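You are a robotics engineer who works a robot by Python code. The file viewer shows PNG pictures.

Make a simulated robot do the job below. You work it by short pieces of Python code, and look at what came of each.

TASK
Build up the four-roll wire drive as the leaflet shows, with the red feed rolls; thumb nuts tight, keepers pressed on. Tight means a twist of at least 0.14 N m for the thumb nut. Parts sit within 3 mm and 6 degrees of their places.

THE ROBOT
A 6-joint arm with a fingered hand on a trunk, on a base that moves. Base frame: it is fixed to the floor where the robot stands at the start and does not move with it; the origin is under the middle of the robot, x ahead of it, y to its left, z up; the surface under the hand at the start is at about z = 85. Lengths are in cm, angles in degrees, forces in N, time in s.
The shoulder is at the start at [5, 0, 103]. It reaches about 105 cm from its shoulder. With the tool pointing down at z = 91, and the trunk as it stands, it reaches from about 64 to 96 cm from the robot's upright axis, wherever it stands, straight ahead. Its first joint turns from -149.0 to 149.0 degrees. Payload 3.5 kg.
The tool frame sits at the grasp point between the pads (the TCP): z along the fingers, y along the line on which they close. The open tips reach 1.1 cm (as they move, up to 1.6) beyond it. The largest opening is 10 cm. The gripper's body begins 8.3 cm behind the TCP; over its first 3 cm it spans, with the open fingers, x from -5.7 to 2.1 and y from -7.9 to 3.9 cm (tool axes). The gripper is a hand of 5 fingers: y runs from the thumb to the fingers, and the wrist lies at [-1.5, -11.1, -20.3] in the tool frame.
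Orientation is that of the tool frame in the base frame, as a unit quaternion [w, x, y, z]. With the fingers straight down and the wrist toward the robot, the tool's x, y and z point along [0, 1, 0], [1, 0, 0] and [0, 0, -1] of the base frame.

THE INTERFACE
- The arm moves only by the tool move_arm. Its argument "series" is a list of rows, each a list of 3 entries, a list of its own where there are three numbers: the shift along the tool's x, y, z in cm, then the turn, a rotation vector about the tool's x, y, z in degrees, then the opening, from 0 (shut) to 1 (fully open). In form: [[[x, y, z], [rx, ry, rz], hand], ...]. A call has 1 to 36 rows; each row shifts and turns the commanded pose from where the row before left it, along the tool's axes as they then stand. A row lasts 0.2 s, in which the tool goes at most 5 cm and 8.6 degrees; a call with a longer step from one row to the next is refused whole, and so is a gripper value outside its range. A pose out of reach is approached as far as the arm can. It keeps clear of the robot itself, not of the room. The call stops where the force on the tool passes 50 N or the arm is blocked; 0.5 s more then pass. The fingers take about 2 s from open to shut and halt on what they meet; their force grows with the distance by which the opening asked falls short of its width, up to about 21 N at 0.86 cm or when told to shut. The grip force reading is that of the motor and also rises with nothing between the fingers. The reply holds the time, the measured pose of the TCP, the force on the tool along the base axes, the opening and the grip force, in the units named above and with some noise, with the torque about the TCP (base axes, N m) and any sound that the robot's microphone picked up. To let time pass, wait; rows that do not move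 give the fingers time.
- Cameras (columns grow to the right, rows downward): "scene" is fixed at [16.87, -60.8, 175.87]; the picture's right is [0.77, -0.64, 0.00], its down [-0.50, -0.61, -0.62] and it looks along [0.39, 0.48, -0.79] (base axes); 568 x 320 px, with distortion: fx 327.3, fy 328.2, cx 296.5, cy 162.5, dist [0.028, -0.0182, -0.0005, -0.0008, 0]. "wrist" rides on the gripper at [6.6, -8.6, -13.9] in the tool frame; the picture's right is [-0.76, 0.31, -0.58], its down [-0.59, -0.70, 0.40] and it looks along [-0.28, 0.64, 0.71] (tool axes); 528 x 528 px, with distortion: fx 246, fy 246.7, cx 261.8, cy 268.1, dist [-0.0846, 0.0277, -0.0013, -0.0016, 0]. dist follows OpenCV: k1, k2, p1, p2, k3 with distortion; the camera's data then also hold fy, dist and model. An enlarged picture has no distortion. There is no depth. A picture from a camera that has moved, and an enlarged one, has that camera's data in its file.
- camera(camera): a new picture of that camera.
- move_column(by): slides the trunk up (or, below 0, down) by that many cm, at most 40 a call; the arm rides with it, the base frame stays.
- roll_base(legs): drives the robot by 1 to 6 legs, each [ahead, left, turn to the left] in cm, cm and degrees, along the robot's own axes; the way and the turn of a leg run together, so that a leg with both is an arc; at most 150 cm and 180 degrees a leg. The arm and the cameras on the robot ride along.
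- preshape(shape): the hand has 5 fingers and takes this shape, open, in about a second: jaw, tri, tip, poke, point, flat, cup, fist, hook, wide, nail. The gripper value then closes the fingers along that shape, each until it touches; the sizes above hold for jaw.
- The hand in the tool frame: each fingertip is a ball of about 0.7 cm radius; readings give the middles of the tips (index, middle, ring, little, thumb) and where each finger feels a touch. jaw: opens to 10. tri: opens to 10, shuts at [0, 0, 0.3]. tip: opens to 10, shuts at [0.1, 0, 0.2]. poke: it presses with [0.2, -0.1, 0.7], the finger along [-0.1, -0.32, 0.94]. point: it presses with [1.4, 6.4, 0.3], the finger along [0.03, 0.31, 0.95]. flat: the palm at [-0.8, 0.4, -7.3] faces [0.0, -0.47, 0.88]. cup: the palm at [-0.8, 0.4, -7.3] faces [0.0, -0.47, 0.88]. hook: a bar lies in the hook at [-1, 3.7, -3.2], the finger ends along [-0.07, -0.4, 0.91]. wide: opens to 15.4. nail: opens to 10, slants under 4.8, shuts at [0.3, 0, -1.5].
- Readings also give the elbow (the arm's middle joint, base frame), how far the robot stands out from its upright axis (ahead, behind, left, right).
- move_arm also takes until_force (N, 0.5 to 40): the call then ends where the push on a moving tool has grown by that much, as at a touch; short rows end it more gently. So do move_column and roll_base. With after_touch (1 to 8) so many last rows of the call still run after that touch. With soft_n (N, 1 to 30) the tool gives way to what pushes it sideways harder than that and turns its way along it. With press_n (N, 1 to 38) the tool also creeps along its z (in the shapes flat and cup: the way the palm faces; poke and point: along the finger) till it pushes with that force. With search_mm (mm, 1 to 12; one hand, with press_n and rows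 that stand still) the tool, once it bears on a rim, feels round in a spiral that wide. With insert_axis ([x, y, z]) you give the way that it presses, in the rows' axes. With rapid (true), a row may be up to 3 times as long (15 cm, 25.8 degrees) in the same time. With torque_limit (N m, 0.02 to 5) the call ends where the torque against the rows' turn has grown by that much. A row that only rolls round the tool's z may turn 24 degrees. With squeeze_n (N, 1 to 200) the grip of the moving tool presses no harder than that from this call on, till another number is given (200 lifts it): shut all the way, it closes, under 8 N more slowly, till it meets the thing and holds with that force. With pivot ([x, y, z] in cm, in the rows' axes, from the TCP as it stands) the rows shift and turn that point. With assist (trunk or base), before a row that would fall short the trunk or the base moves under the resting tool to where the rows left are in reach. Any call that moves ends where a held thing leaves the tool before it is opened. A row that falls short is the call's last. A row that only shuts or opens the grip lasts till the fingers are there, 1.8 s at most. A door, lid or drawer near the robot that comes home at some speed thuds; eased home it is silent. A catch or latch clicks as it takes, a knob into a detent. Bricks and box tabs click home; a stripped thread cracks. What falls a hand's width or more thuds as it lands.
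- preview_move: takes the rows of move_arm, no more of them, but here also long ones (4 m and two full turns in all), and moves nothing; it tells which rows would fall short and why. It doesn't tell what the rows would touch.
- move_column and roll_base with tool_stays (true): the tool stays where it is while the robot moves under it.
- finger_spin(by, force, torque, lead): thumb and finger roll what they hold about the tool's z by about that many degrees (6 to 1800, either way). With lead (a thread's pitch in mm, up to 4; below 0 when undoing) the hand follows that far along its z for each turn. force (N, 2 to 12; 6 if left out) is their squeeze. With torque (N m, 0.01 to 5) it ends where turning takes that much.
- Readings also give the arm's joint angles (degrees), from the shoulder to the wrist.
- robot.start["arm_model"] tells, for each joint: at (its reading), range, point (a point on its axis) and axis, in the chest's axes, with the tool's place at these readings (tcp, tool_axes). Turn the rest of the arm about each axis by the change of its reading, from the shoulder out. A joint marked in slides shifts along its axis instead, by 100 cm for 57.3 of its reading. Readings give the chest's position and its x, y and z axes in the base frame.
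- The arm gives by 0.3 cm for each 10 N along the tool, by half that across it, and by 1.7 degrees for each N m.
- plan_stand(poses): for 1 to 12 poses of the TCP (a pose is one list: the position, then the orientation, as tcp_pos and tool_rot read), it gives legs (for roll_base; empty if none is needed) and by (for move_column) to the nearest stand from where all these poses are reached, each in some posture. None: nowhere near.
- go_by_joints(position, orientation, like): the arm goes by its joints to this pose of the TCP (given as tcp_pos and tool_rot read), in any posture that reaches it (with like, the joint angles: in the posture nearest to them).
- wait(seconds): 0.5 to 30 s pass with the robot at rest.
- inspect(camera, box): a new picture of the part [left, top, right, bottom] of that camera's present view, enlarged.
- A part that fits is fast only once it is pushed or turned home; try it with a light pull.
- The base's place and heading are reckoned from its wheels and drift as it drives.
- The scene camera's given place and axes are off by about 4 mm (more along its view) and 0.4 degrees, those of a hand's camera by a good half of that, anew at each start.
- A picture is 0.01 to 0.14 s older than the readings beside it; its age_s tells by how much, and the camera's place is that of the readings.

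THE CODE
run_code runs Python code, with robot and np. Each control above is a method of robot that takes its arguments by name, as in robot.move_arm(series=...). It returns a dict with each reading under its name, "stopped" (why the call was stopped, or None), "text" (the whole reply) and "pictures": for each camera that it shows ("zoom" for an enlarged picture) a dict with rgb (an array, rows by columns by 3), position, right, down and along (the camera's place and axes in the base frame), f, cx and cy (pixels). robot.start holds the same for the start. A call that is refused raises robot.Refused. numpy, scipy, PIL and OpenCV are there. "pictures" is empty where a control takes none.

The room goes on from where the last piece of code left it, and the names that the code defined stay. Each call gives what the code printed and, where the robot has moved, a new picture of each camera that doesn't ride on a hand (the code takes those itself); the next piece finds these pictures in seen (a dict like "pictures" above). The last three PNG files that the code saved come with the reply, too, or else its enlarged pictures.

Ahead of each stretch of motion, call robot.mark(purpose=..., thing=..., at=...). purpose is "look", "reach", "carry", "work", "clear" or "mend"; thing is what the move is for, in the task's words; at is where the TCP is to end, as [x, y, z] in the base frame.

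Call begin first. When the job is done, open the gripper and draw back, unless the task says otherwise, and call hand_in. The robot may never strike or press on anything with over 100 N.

Request:
begin()

```text
The code runs in /workdir/runs/start0.
t: 0.0
tcp_pos: [71.16, 21.05, 113.15]
tool_rot: [0.001, 0.708, 0.707, 0.0]
force: [-0.2, 0.2, 0.6]
ft_torque: [-0.02, -0.01, 0.04]
gripper_width: 9.99
gripper_force: 0.1
shape: jaw
fingertips: [[0.63, 5.47, 0.02], [-1.06, 5.7, 0.4], [-2.73, 5.79, -0.02], [-4.26, 5.27, -2.05], [0.03, -5.81, 0.33]]
joint angles: [-19.4, 117.5, 0.0, 10.3, -11.6, -82.2, 17.3]
elbow: [51.77, 16.32, 128.94]
trunk travel left (down, up): [-52.5, 18.5]
robot x, y, heading: [-0.08, -0.04, 0.0]
stands out: [78.3, 31.0, 31.0, 31.0]
chest position: [0.0, 0.18, 102.94]
chest axes: [[1.0, 0.0, 0.0006], [0.0, 1.0, -0.0011], [-0.0006, 0.0011, 1.0]]
at 0 s; pictures: scene
```

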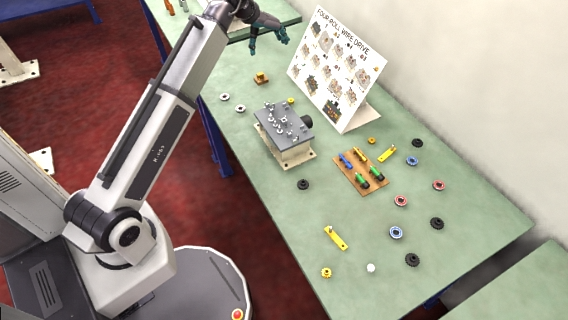

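```python
import numpy as np, cv2
from PIL import Image
print(robot.start.keys())
print(robot.start['arm_model'])
def save(p,name,scale=1):
    im=Image.fromarray(np.asarray(p['rgb']).astype(np.uint8))
    if scale!=1: im=im.resize((int(im.width*scale),int(im.height*scale)),Image.LANCZOS)
    im.save(name)
r=robot.inspect(camera='scene',box=[280,0,390,140]); z1=r['pictures']['zoom']; print(z1['rgb'].shape,{k:v for k,v in z1.items() if k!='rgb'}); save(z1,'a.png')
r=robot.camera(camera='wrist'); w0=r['pictures']['wrist']; save(w0,'b.png',1.5);print({k:v for k,v in w0.items() if k!='rgb'})
r=robot.inspect(camera='scene',box=[210,60,330,200]); z2=r['pictures']['zoom']; save(z2,'c.png')
```

```text
dict_keys(['stopped', 'text', 't', 'tcp_pos', 'tool_rot', 'force', 'ft_torque', 'gripper_width', 'gripper_force', 'shape', 'fingertips', 'joint angles', 'elbow', 'trunk travel left (down, up)', 'robot x, y, heading', 'stands out', 'chest position', 'chest axes', 'pictures', 'arm_model'])
{'at': [-19.41, 117.49, 0.0, 10.27, -11.64, -82.25, 17.31], 'range': [[-147.0, 147.0], [38.0, 138.0], [0.0, 0.0], [0.0, 19.0], [-164.0, 164.0], [-115.0, 115.0], [-172.0, 172.0]], 'point': [[5.05, -0.1, -12.97], [5.06, -0.11, 0.03], [35.19, 10.48, 16.64], [51.87, 16.35, 25.84], [51.87, 16.35, 25.84], [60.24, 19.29, 30.45], [64.15, 19.3, 25.26]], 'axis': [[-0.0006, 0.0011, -1.0], [0.3323, -0.9432, -0.0012], [0.0, 0.0, 0.0], [0.8369, 0.2943, 0.4614], [0.8369, 0.2943, 0.4614], [0.2377, -0.9549, 0.1778], [0.6014, 0.0009, -0.799]], 'slides': [False, False, False, True, False, False, False], 'tcp': [71.35, 20.81, 10.15], 'tool_axes': [[-0.0001, 1.0, 0.0011], [1.0, 0.0001, -0.0006], [-0.0006, 0.0011, -1.0]]}
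(319, 568, 3) {'position': array([ 16.87, -60.8 , 175.87]), 'right': array([ 0.7725, -0.635 ,  0.    ]), 'down': array([-0.5006, -0.609 , -0.6152]), 'along': array([ 0.3907,  0.4752, -0.7883]), 'f': 753.3, 'cx': 195.4, 'cy': 370.5, 'age_s': 0.036}
{'position': array([ 62.57,  27.65, 127.01]), 'right': array([ 0.3048, -0.7555,  0.5799]), 'down': array([-0.7014, -0.5899, -0.4   ]), 'along': array([ 0.6444, -0.2848, -0.7097]), 'f': 246.0, 'cx': 261.8, 'cy': 268.1, 'fy': 246.7, 'dist': array([-0.0846,  0.0277, -0.0013, -0.0016,  0.    ]), 'model': 'radial', 'age_s': 0.042}
at 0 s; pictures: a.png, b.png, c.png
```

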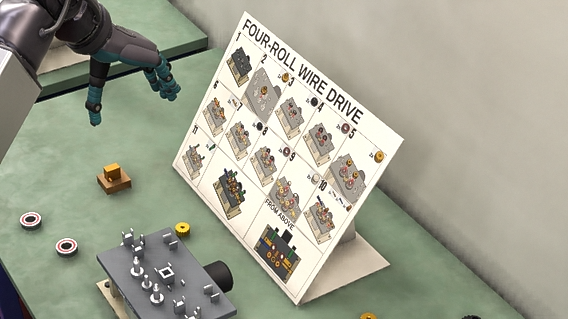

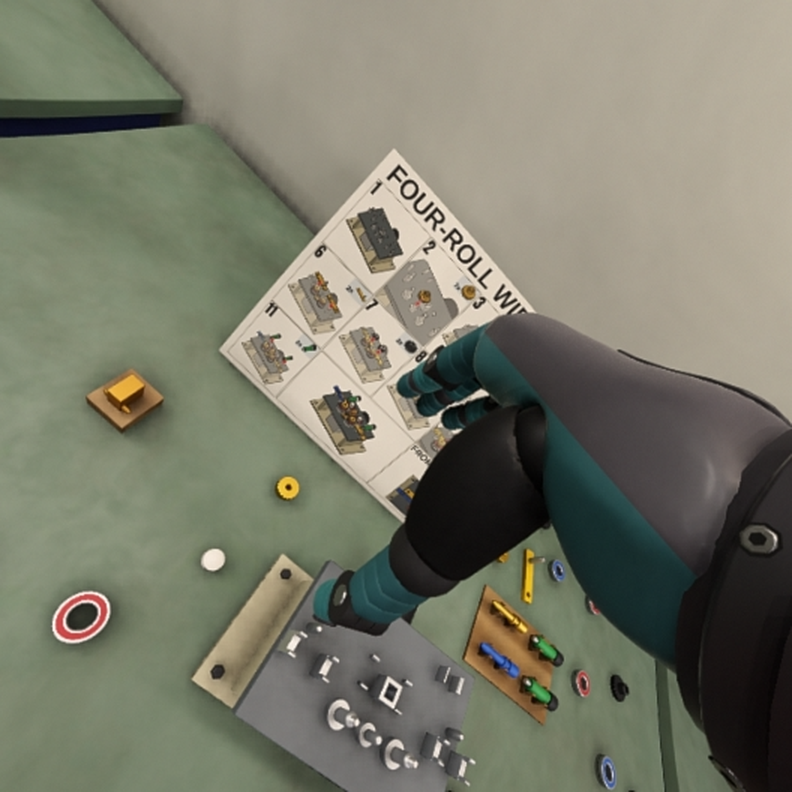

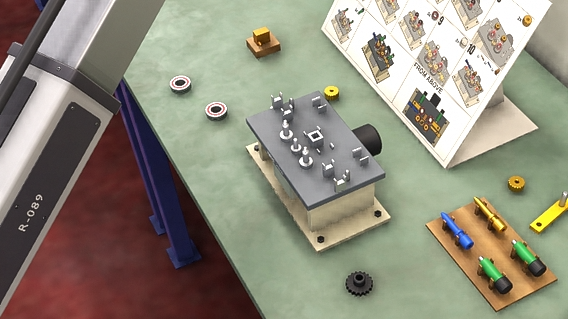

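```python
def zoom(cam,box,name,scale=2):
    r=robot.inspect(camera=cam,box=box); z=r['pictures']['zoom']; save(z,name,scale); return z
z=zoom('scene',[295,10,385,61],'a.png',2.4)
z=zoom('scene',[285,45,375,96],'b.png',2.4)
z=zoom('scene',[285,80,375,131],'c.png',2.4)
```

```text
at 0 s; pictures: a.png, b.png, c.png
```

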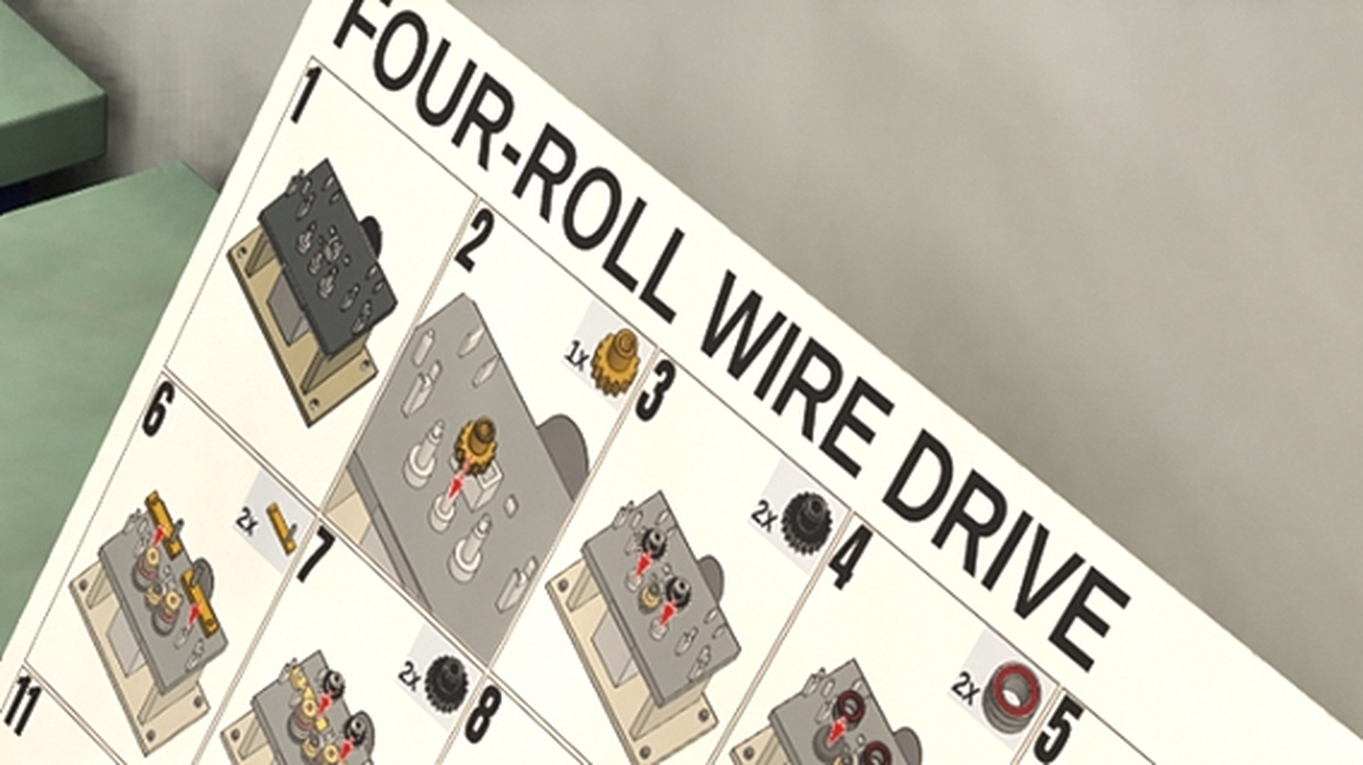

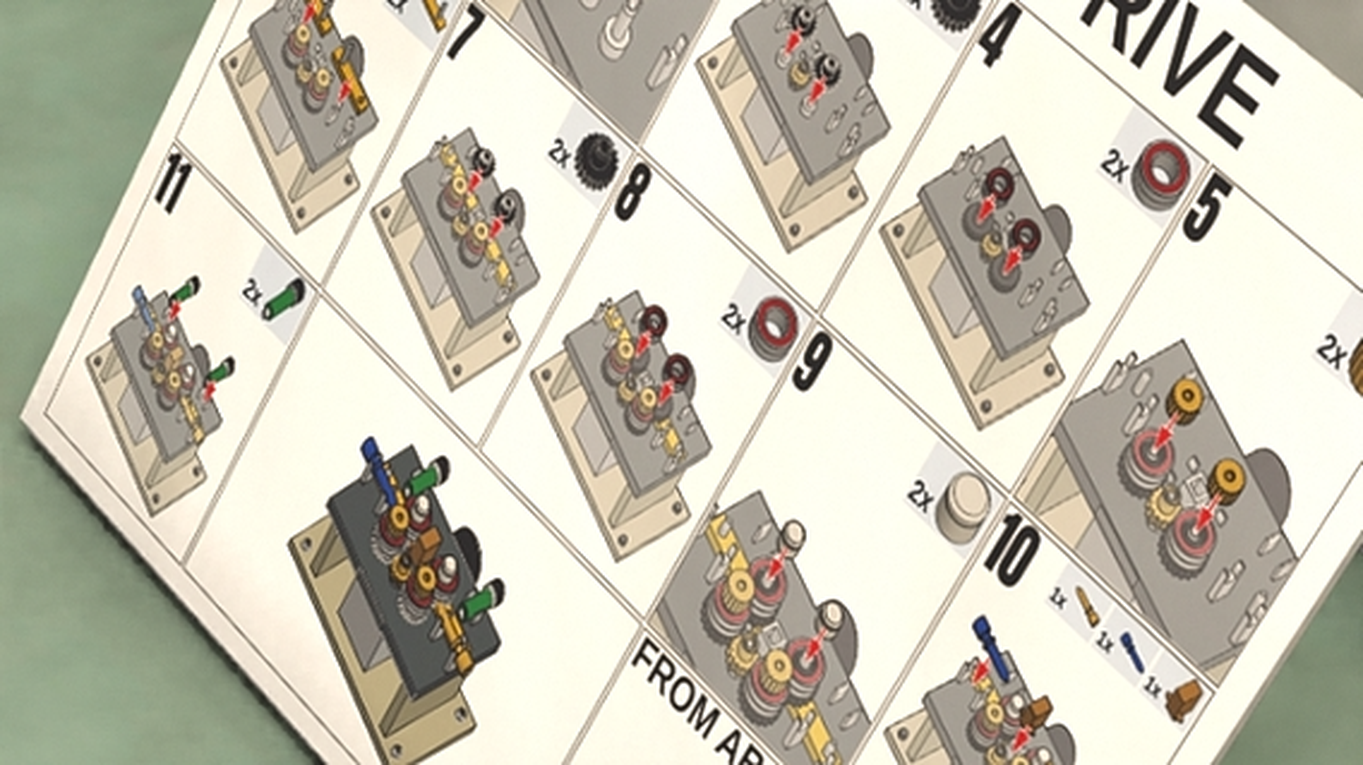

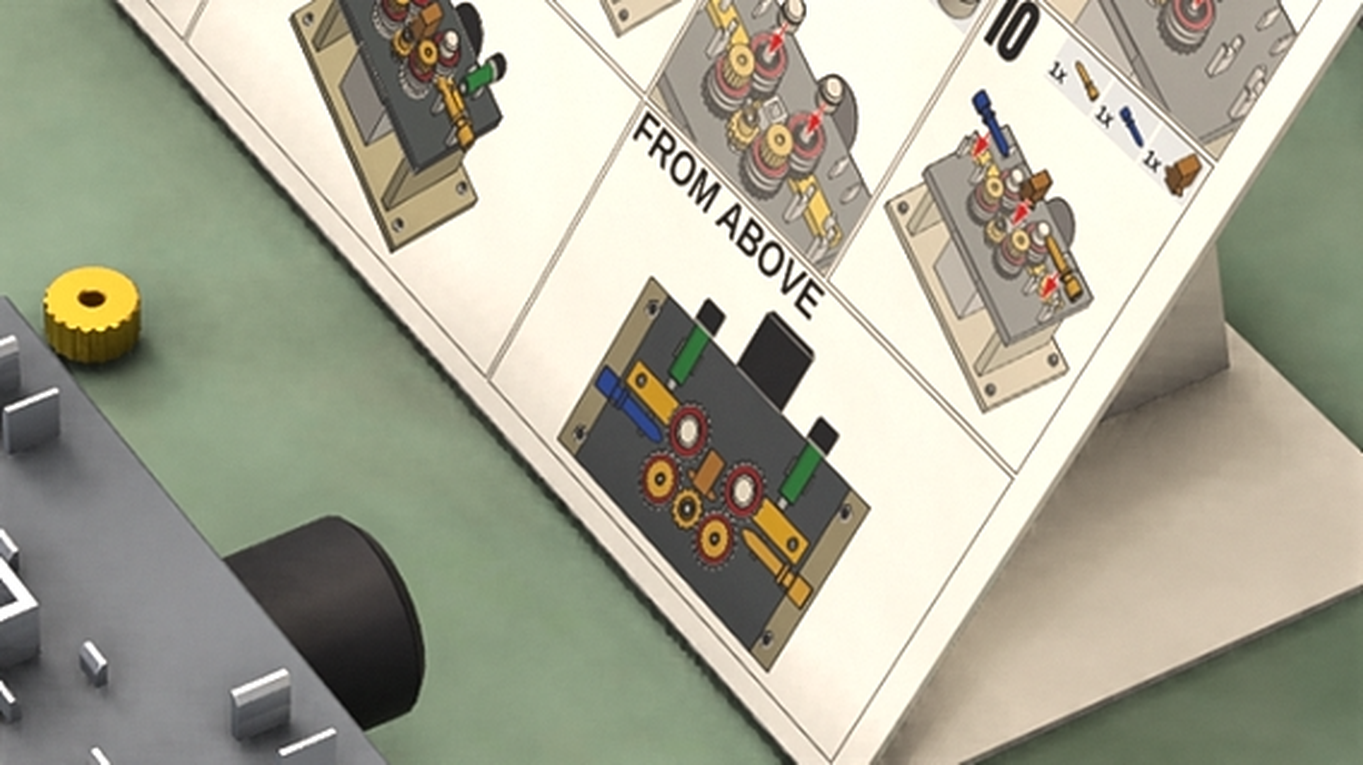

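```python
def proj(c,P):
    P=np.asarray(P,float); d=P-np.asarray(c['position'])
    x=d@np.asarray(c['right']); y=d@np.asarray(c['down']); z=d@np.asarray(c['along'])
    x=x/z; y=y/z
    if 'dist' in c and c['dist'] is not None:
        k1,k2,p1,p2,k3=c['dist']; r2=x*x+y*y; s=1+k1*r2+k2*r2**2+k3*r2**3
        x,y=x*s+2*p1*x*y+p2*(r2+2*x*x), y*s+p1*(r2+2*y*y)+2*p2*x*y
    return np.stack([c['f']*x+c['cx'],c.get('fy',c['f'])*y+c['cy']],-1)
def ray(c,uv):
    uv=np.asarray(uv,float)
    x=(uv[...,0]-c['cx'])/c['f']; y=(uv[...,1]-c['cy'])/c.get('fy',c['f'])
    if 'dist' in c and c['dist'] is not None:
        k1,k2,p1,p2,k3=c['dist']; x0,y0=x.copy(),y.copy()
        for i in range(30):
            r2=x*x+y*y; s=1+k1*r2+k2*r2**2+k3*r2**3
            x,y=(x0-2*p1*x*y-p2*(r2+2*x*x))/s,(y0-p1*(r2+2*y*y)-2*p2*x*y)/s
    d=x[...,None]*np.asarray(c['right'])+y[...,None]*np.asarray(c['down'])+np.asarray(c['along'])
    return d/np.linalg.norm(d,axis=-1,keepdims=True)
def onz(c,uv,z):
    d=ray(c,uv); p=np.asarray(c['position']); return p+d*((z-p[2])/d[...,2])[...,None]
def tri(obs):
    A=np.zeros((3,3));b=np.zeros(3)
    for c,uv in obs:
        d=ray(c,uv); M=np.eye(3)-np.outer(d,d); A+=M; b+=M@np.asarray(c['position'])
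    P=np.linalg.solve(A,b)
    return P,[np.round(np.linalg.norm(np.cross(ray(c,uv),P-np.asarray(c['position']))),2) for c,uv in obs]
S0=robot.start['pictures']['scene']
print({k:v for k,v in S0.items() if k!='rgb'})
Z0=[]
for x in range(200,500,75):
    for y in range(0,290,42):
        Z0.append(robot.inspect(camera='scene',box=[x,y,x+94,y+53])['pictures']['zoom'])
print(len(Z0),Z0[0]['f'],Z0[0]['rgb'].shape)
def mosaic(Zs,P):
    out=np.zeros(P.shape[:2]+(3,),np.float32); best=np.full(P.shape[:2],-1e9)
    for z in Zs:
        uv=proj(z,P).astype(np.float32); h,w=z['rgb'].shape[:2]
        m=np.minimum(np.minimum(uv[...,0],w-1-uv[...,0]),np.minimum(uv[...,1],h-1-uv[...,1]))
        sel=(m>best)&(m>0)
        if not sel.any(): continue
        im=cv2.remap(np.asarray(z['rgb']).astype(np.uint8),uv[...,0],uv[...,1],cv2.INTER_CUBIC)
        out[sel]=im[sel]; best[sel]=m[sel]
    return out.astype(np.uint8)
# leaflet corners
c_scene=[(246,11),(404,138),(299,305),(172,167)]
for n,uv,uw in [('TL',(246,11),(394/1.5,149/1.5)),('BL',(172,167),(219/1.5,350/1.5))]:
    print(n,tri([(z1,uv),(w0,uw)]))
print(onz(z1,(299,305),85),onz(z1,(172,167),85))
```

```text
{'position': array([ 16.87, -60.8 , 175.87]), 'right': array([ 0.7725, -0.635 ,  0.    ]), 'down': array([-0.5006, -0.609 , -0.6152]), 'along': array([ 0.3907,  0.4752, -0.7883]), 'f': 327.3, 'cx': 296.5, 'cy': 162.5, 'fy': 328.2, 'dist': array([ 0.028 , -0.0182, -0.0005, -0.0008,  0.    ]), 'model': 'radial', 'age_s': 0.036}
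28 1987.8 (319, 568, 3)
TL (array([104.82183371,  32.5247671 , 111.6501188 ]), [np.float64(0.34), np.float64(0.34)])
BL (array([89.46545296, 34.81936975, 85.59297041]), [np.float64(0.19), np.float64(0.19)])
[83.70697218 -6.28568519 85.        ] [90.18714495 35.52365013 85.        ]
at 0 s; pictures: 033_zoom.png, 034_zoom.png, 035_zoom.png
```

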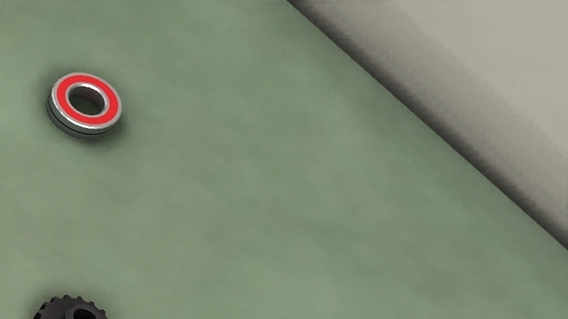

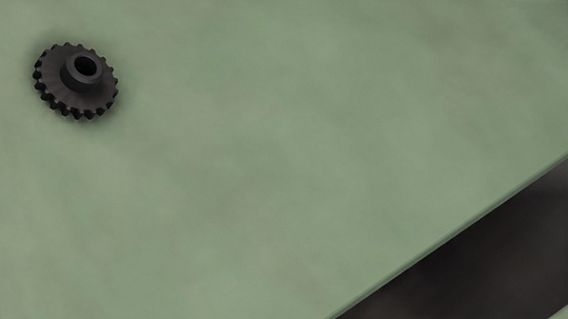

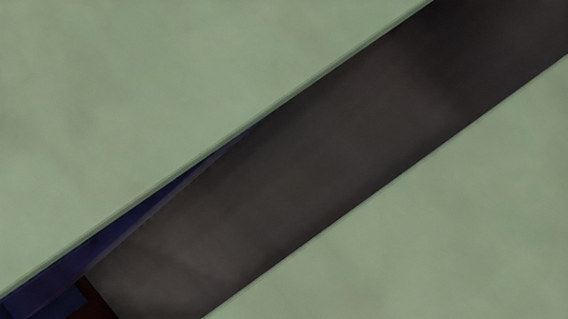

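```python
BL=onz(z1,(172,167),85.3);BR=onz(z1,(299,305),85.3)
u=(BR-BL);W=np.linalg.norm(u);u/=W
# TL: on ray, perpendicular to u
d=ray(z1,(246,11));p=z1['position'];t=((BL-p)@u)/(d@u);TL=p+t*d;v=BL-TL;H=np.linalg.norm(v);v/=H
print(BL,BR,TL,W,H)
def grid(o,u,v,W,H,s):
    a,b=np.meshgrid(np.arange(int(W*s))/s,np.arange(int(H*s))/s)
    return o+a[...,None]*u+b[...,None]*v
L=mosaic(Z0,grid(TL,u,v,W,H,60)); print(L.shape)
h,w=L.shape[:2]
Image.fromarray(L[int(h*.1):int(h*.68),:w//2+60]).save('a.png')
Image.fromarray(L[int(h*.1):int(h*.68),w//2-300:]).save('b.png')
Image.fromarray(L[int(h*.62):,:]).resize((1800,int((h-int(h*.62))*1800/w))).save('c.png')
```

```text
[89.94509429 35.20564535 85.3       ] [83.48631529 -6.46565982 85.3       ] [105.12422773  32.85297921 111.80491714] 42.168868850285556 30.634160055659155
(1838, 2530, 3)
at 0 s; pictures: a.png, b.png, c.png
```

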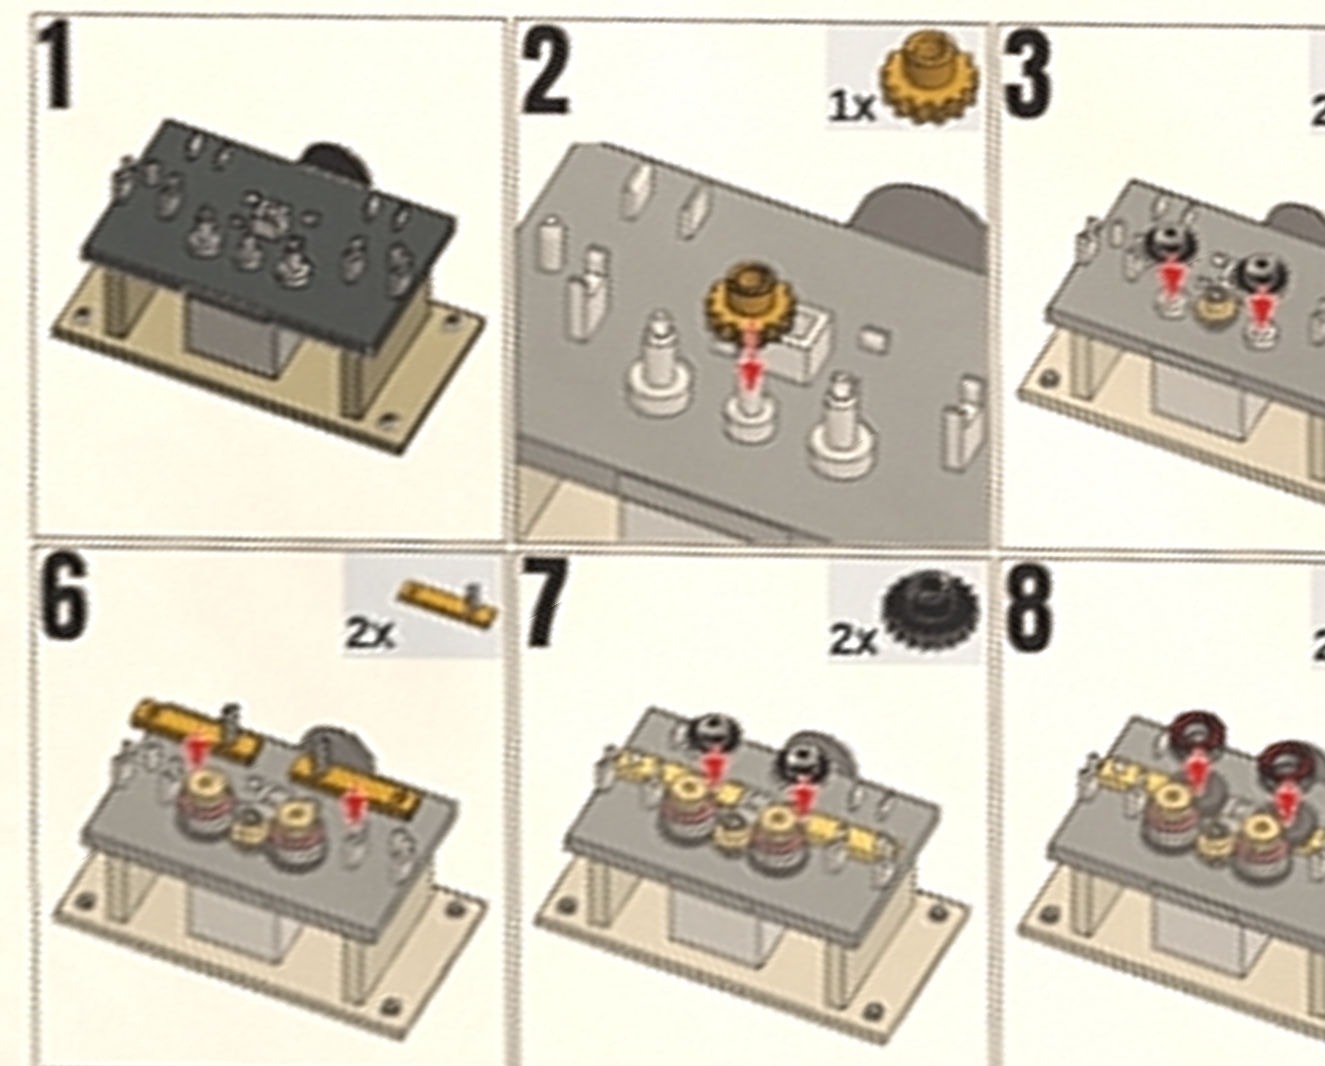

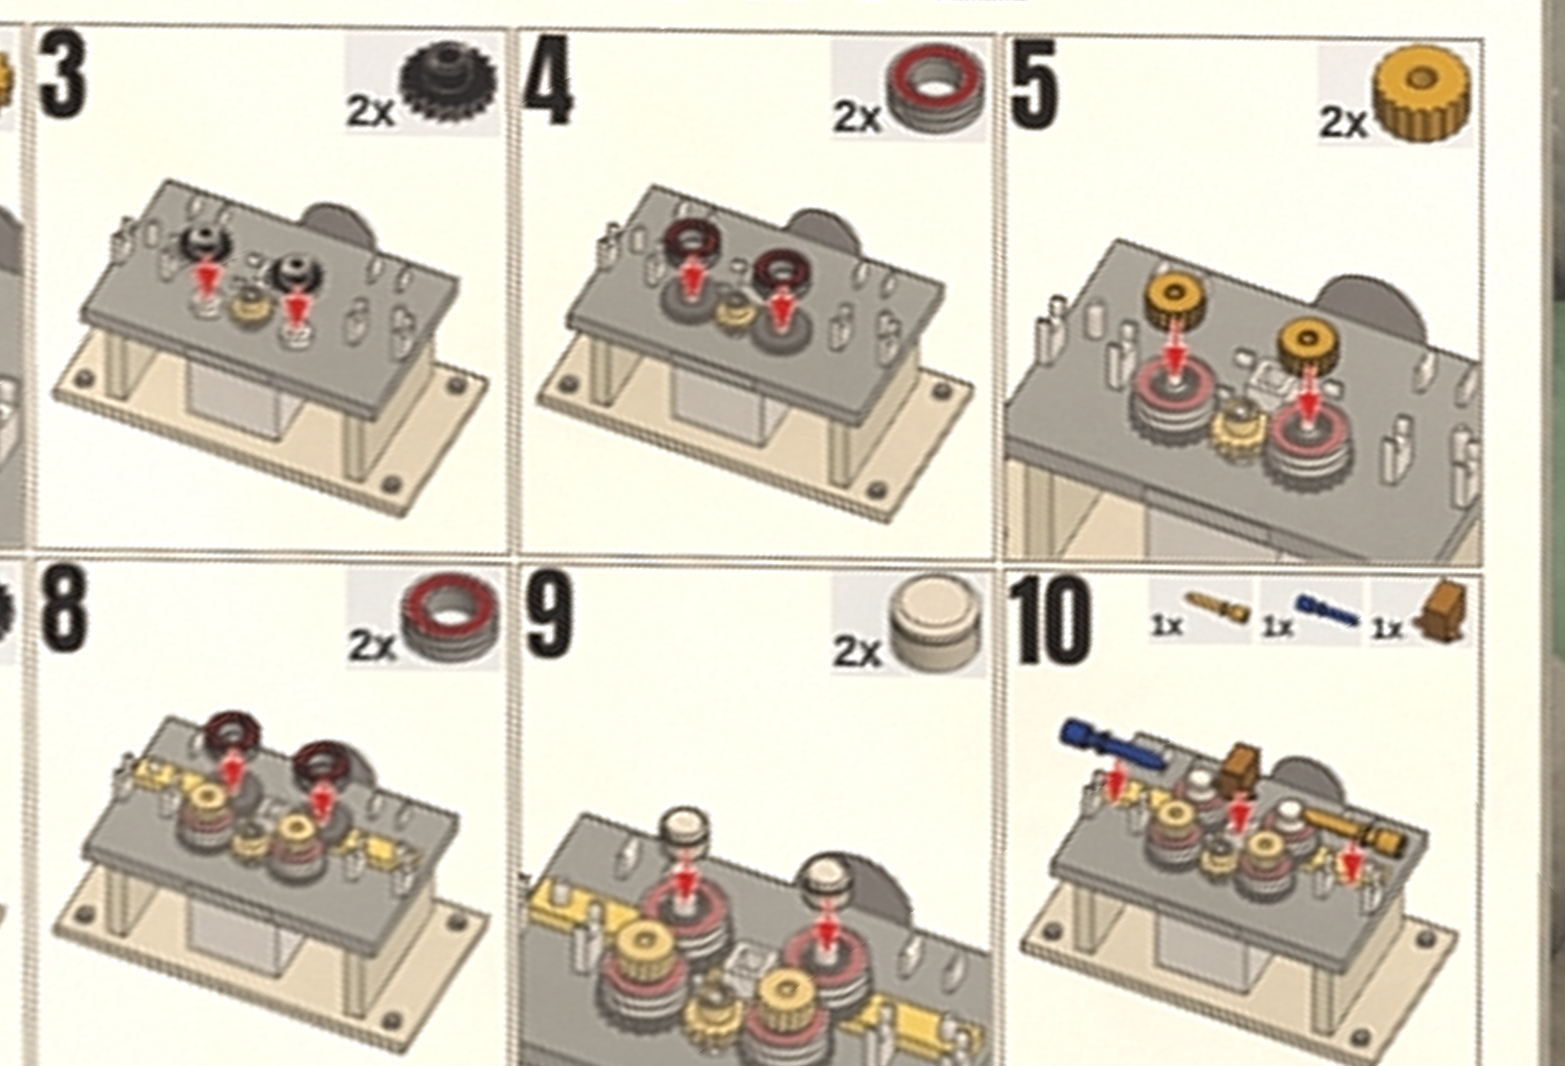

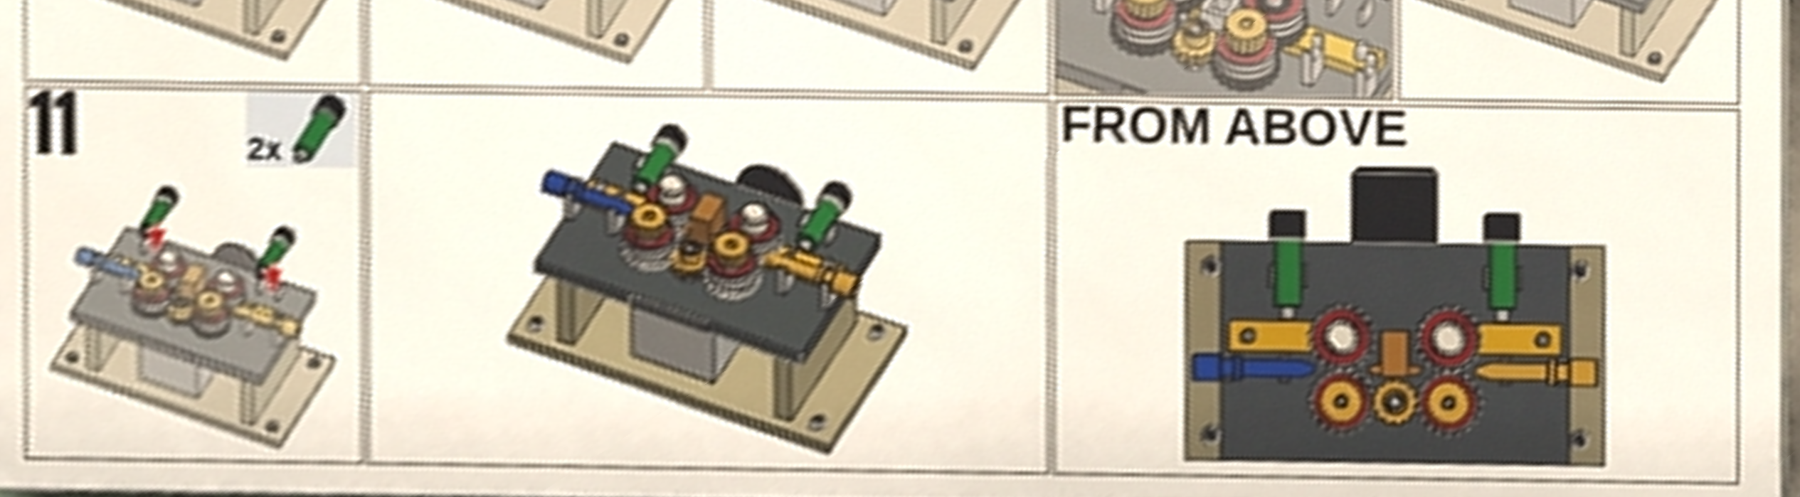

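```python
def topview(Zs,x0,x1,y0,y1,z,s,gridstep=5):
    # picture: up = +x, left = +y
    P=grid(np.array([x1,y1,z],float),np.array([0,-1.,0]),np.array([-1.,0,0]),y1-y0,x1-x0,s)
    im=np.ascontiguousarray(mosaic(Zs,P))
    if gridstep:
        for x in np.arange(np.ceil(x0/gridstep)*gridstep,x1,gridstep):
            r=int(round((x1-x)*s)); cv2.line(im,(0,r),(12,r),(255,0,255),1); cv2.putText(im,'%g'%x,(14,r+4),0,0.45,(255,0,255),1)
            for y in np.arange(np.ceil(y0/gridstep)*gridstep,y1,gridstep):
                c=int(round((y1-y)*s)); cv2.drawMarker(im,(c,r),(255,0,255),cv2.MARKER_CROSS,5,1)
        for y in np.arange(np.ceil(y0/gridstep)*gridstep,y1,gridstep):
            c=int(round((y1-y)*s)); cv2.line(im,(c,0),(c,12),(255,0,255),1); cv2.putText(im,'%g'%y,(c-10,26),0,0.45,(255,0,255),1)
    return im
Image.fromarray(topview(Z0,40,110,-60,50,85,15)).save('a.png')
```

```text
at 0 s; pictures: a.png
```

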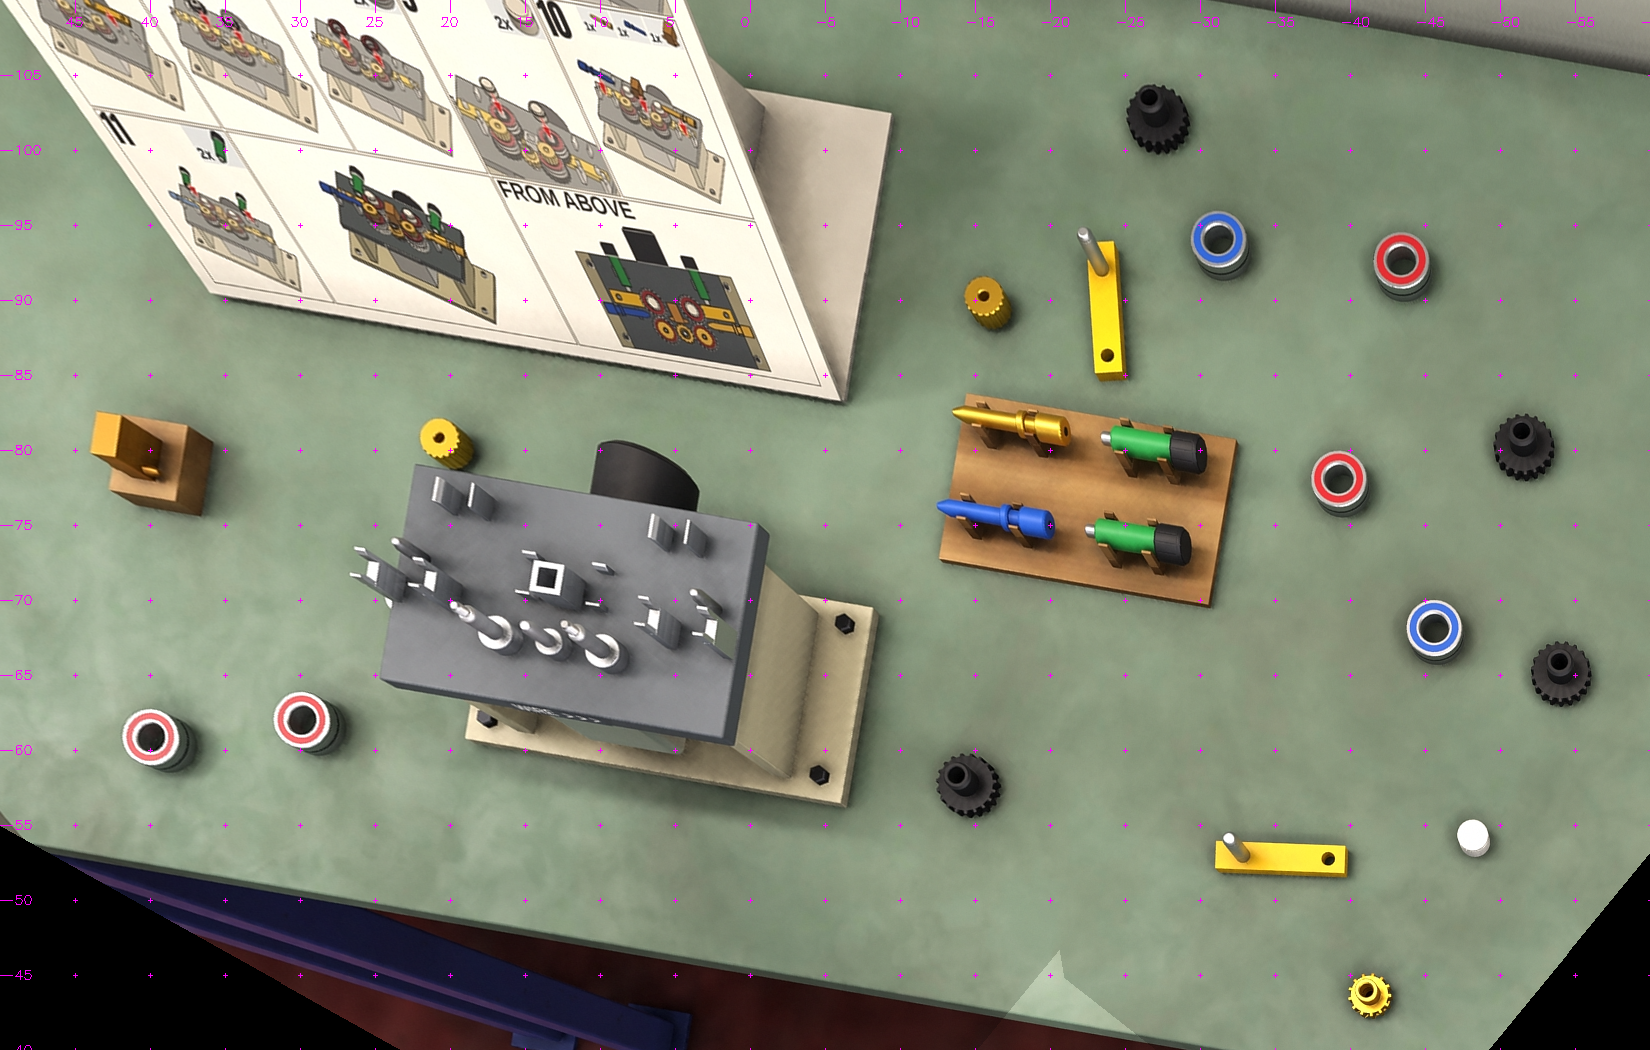

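```python
zs=zoom('scene',[243,97,337,150],'a.png',3)
zw=zoom('wrist',[150,360,330,528],'b.png',2.5)
zw2=zoom('wrist',[20,220,220,450],'c.png',2)
print(zw['rgb'].shape,zw['f'],zw2['rgb'].shape)
```

```text
(528, 528, 3) 674.0 (528, 528, 3)
at 0 s; pictures: a.png, b.png, c.png
```

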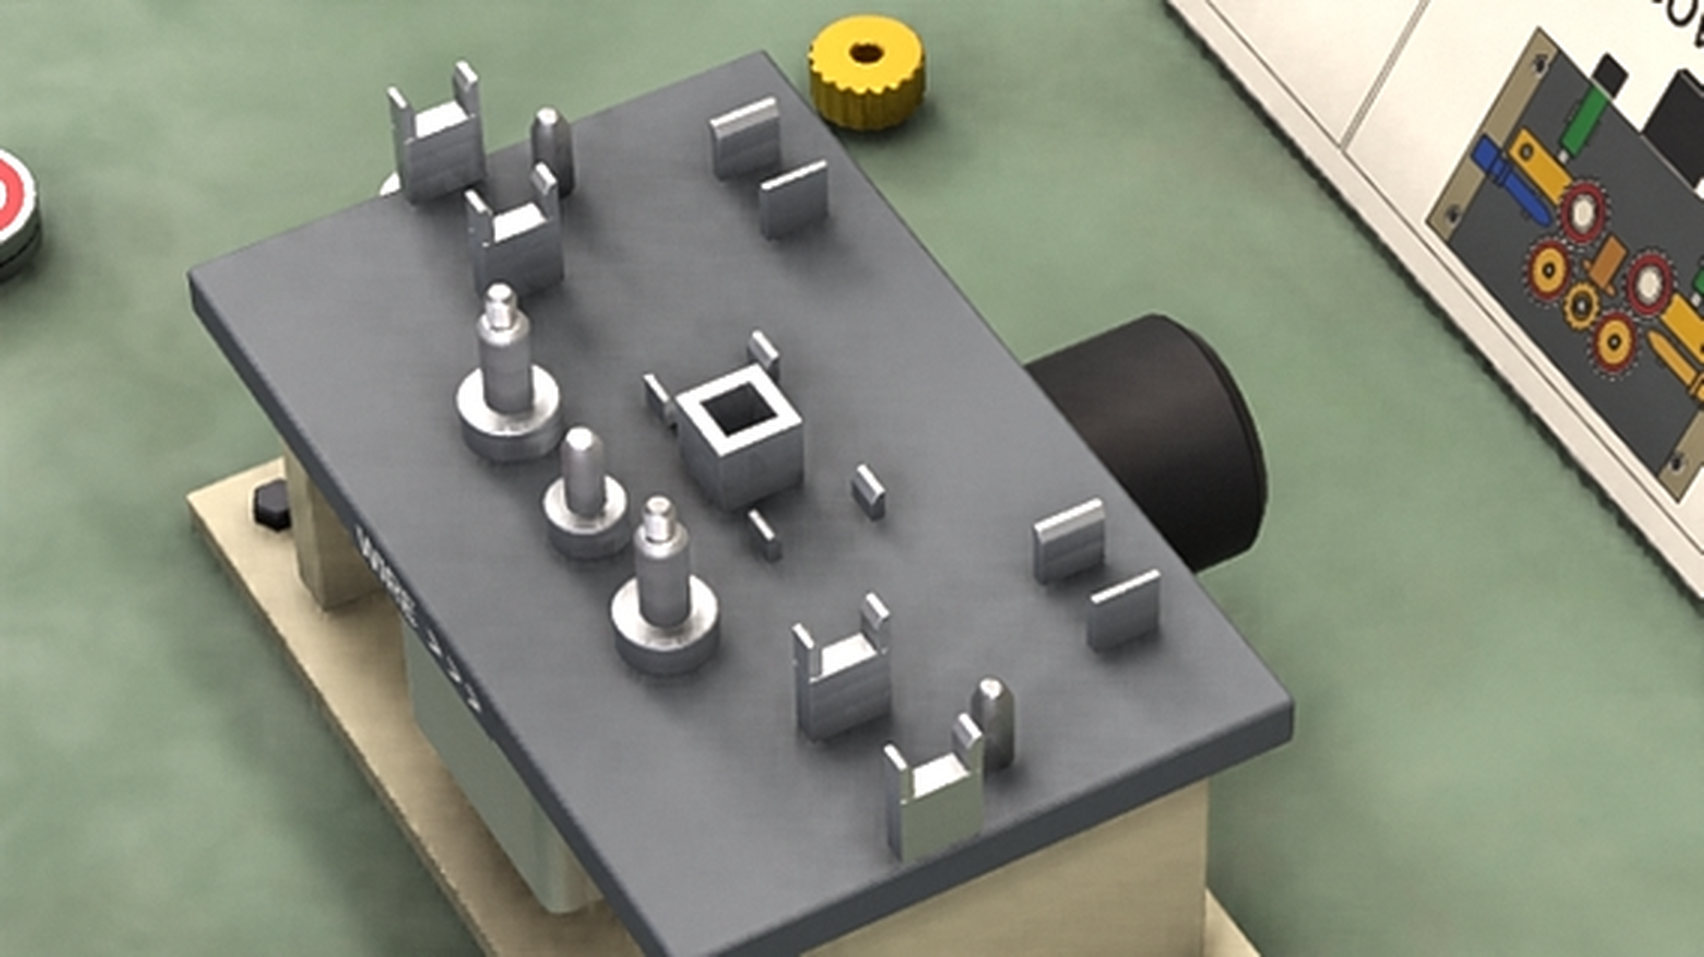

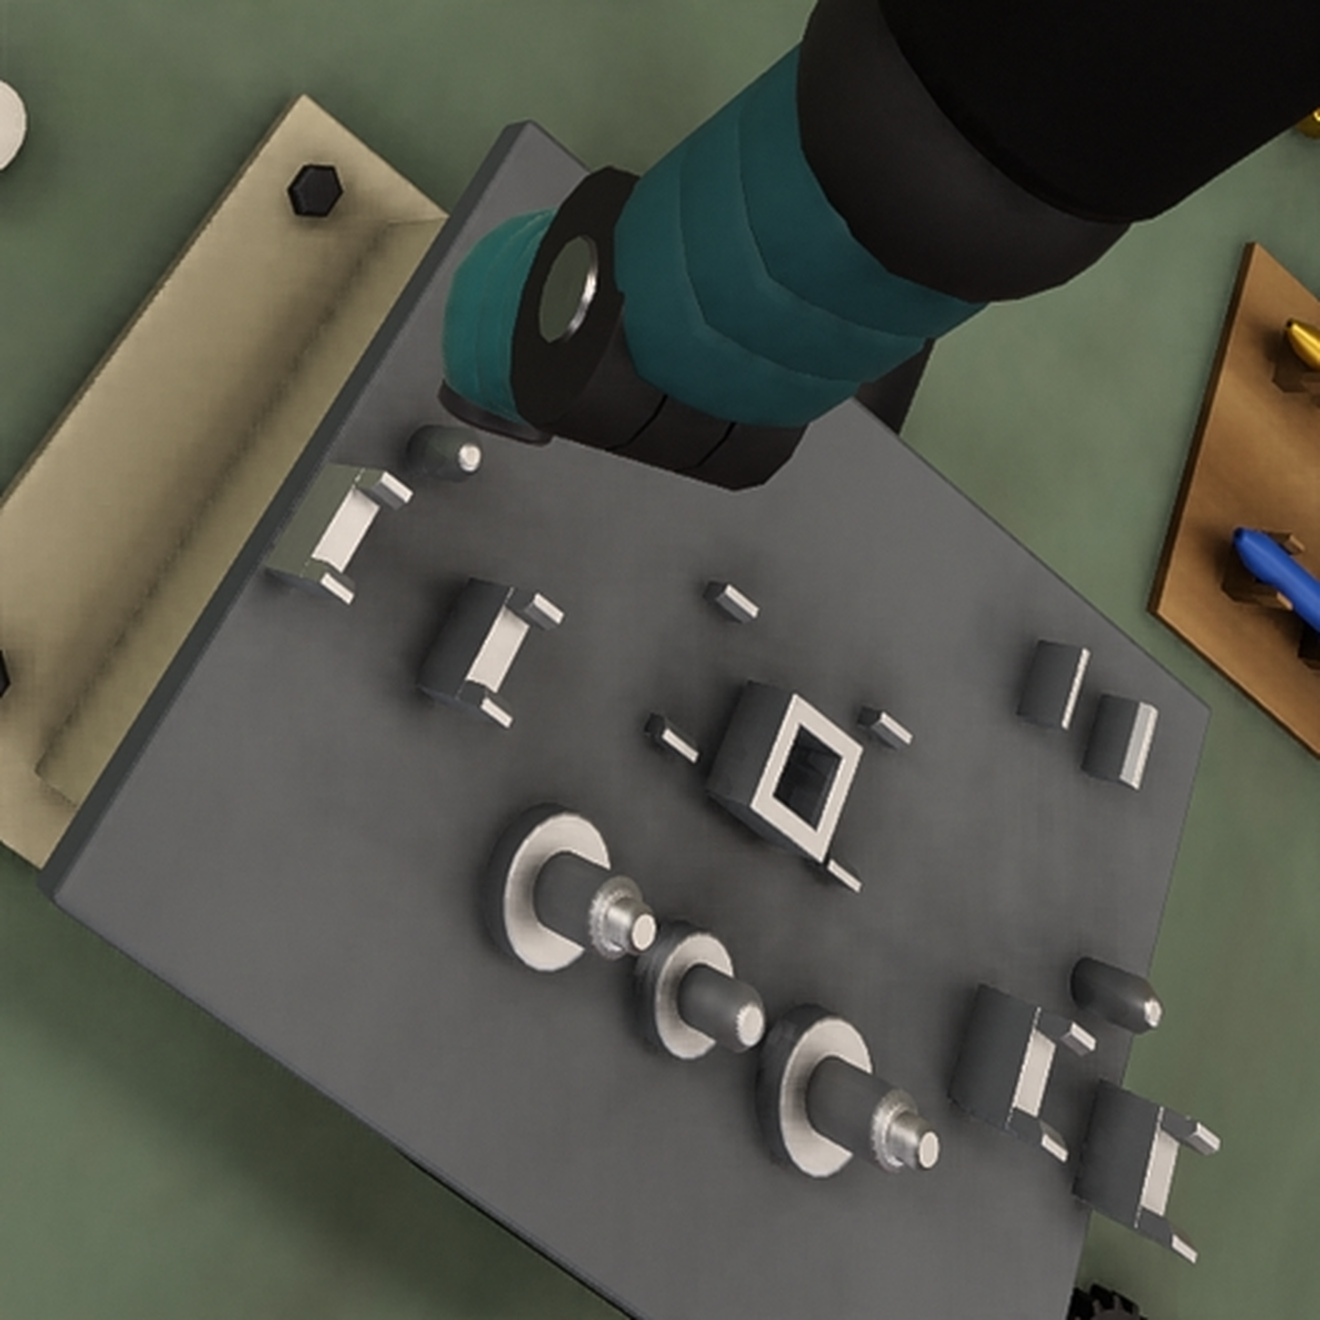

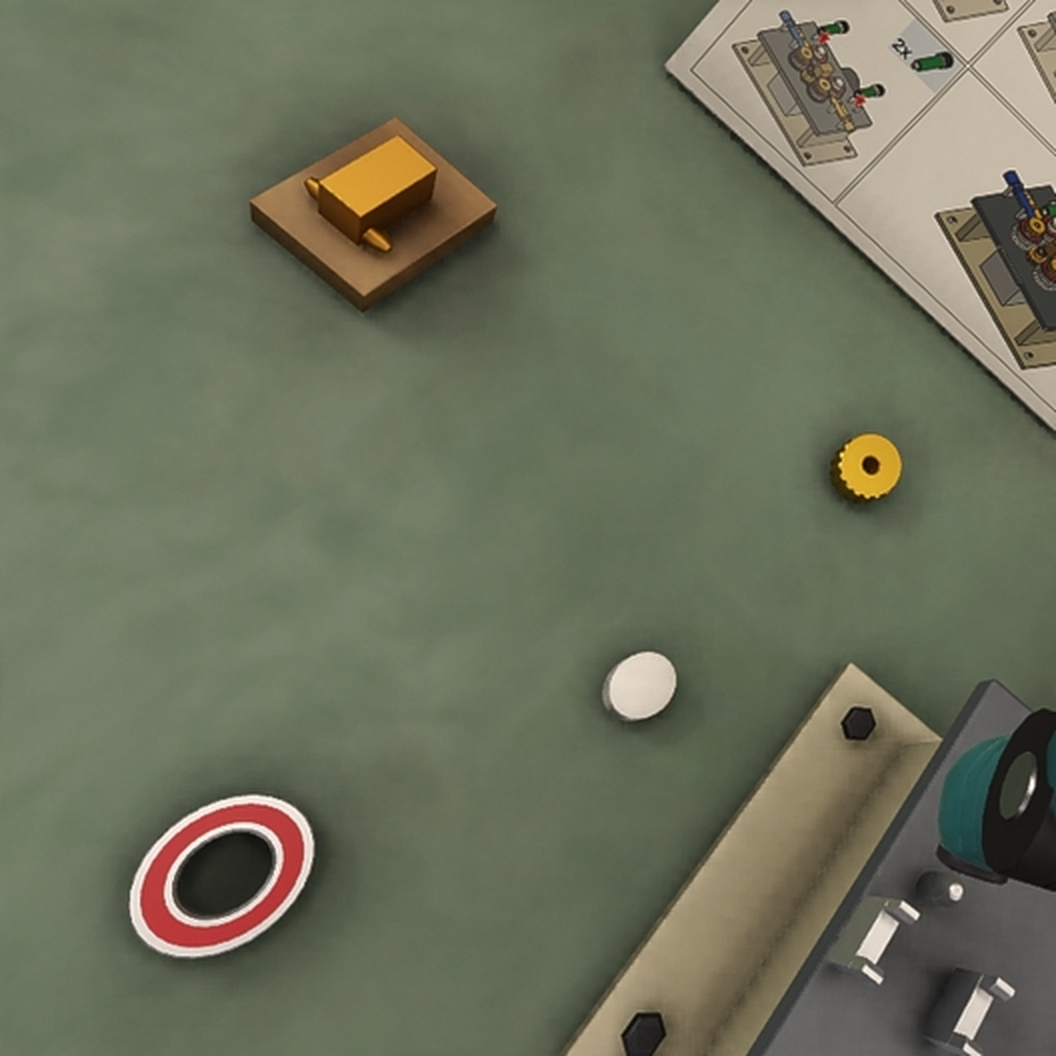

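```python
np.set_printoptions(precision=2,suppress=True,linewidth=160)
def px(uv,s): return (np.asarray(uv,float)+0.5)/s-0.5
pairs={
'studL':((499,291),(642,932)),'pinion':((581,436),(749,1025)),'studR':((658,504),(927,1150)),
'pivL':((547,116),(469,456)),'pivR':((991,686),(1152,1013)),
'sockFL':((676,397),(750,806)),'sockBL':((757,365),(796,694)),'sockBR':((802,420),(862,749)),'sockFR':((722,455),(822,861)),
'plFL':((190,273),(55,903)),'plBL':((765,51),(528,121)),'plBR':((1293,700),(1210,711)),
'forkLo_f':((398,98),(337,588)),'forkLo_b':((466,72),(395,486)),'forkLi_f':((477,201),(496,712)),'forkLi_b':((545,176),(545,608)),
'forkRi_f':((804,637),(1054,1146)),'forkRi_b':((876,606),(1078,1035)),'forkRo_f':((896,757),(1184,1247)),'forkRo_b':((969,727),(1204,1134)),
'stopLb':((764,345),(741,601)),'stopLf':((655,387),(680,744)),'stopRb':((869,478),(894,728)),'stopRf':((762,523),(844,875)),
'wallRi':((1069,517),(1075,688)),'wallRo':((1124,587),(1139,744)),
'floorLo':((440,120),(345,531)),'floorLi':((519,223),(499,653)),'floorRi':((846,656),(1034,1072)),'floorRo':((938,777),(1160,1175)),
}
T0={}
for k,(a,b) in pairs.items():
    P,e=tri([(zs,px(a,3)),(zw,px(b,2.5))]); T0[k]=P; print(k,P,e[0])
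for k,a,b in [('nut',(867,53),(870,465))]:
    print(k,tri([(zs,px(a,3)),(zw2,px(b,2))]))
zr=zoom('scene',[325,140,419,193],'a.png',3)
zb=zoom('scene',[210,65,304,118],'b.png',3)
zc=zoom('scene',[305,222,399,285],'c.png',3)
```

```text
studL [62.01  8.39 97.89] 0.21
pinion [61.47  5.24 96.81] 0.23
studR [60.93  2.07 97.85] 0.21
pivL [66.68 13.25 96.22] 0.2
pivR [63.71 -4.11 96.17] 0.24
sockFL [64.01  5.67 95.9 ] 0.22
sockBL [65.73  5.34 95.92] 0.21
sockBR [65.44  3.63 95.93] 0.24
sockFR [63.74  3.9  95.89] 0.22
plFL [59.71 15.92 94.29] 0.19
plBL [72.45 13.79 94.24] 0.28
plBR [68.92 -6.62 94.26] 0.26
forkLo_f [64.28 14.86 96.96] 0.2
forkLo_b [65.77 14.62 96.95] 0.2
forkLi_f [63.72 11.52 96.94] 0.21
forkLi_b [65.19 11.28 96.89] 0.21
forkRi_f [61.48 -1.5  96.87] 0.2
forkRi_b [62.97 -1.71 96.84] 0.22
forkRo_f [60.92 -4.85 96.88] 0.2
forkRo_b [62.41 -5.09 96.83] 0.21
stopLb [66.72  6.43 95.03] 0.21
stopLf [64.4   6.85 95.04] 0.19
stopRb [66.02  2.32 95.03] 0.23
stopRf [63.72  2.69 95.03] 0.22
wallRi [67.88 -1.37 95.66] 0.23
wallRo [67.54 -3.36 95.6 ] 0.24
floorLo [65.07 14.71 96.02] 0.24
floorLi [64.49 11.33 96.03] 0.24
floorRi [62.28 -1.67 95.95] 0.23
floorRo [61.67 -5.06 95.96] 0.25
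nut (array([79.22, 19.03, 86.85]), [np.float64(0.29), np.float64(0.29)])
at 0 s; pictures: a.png, b.png, c.png
```

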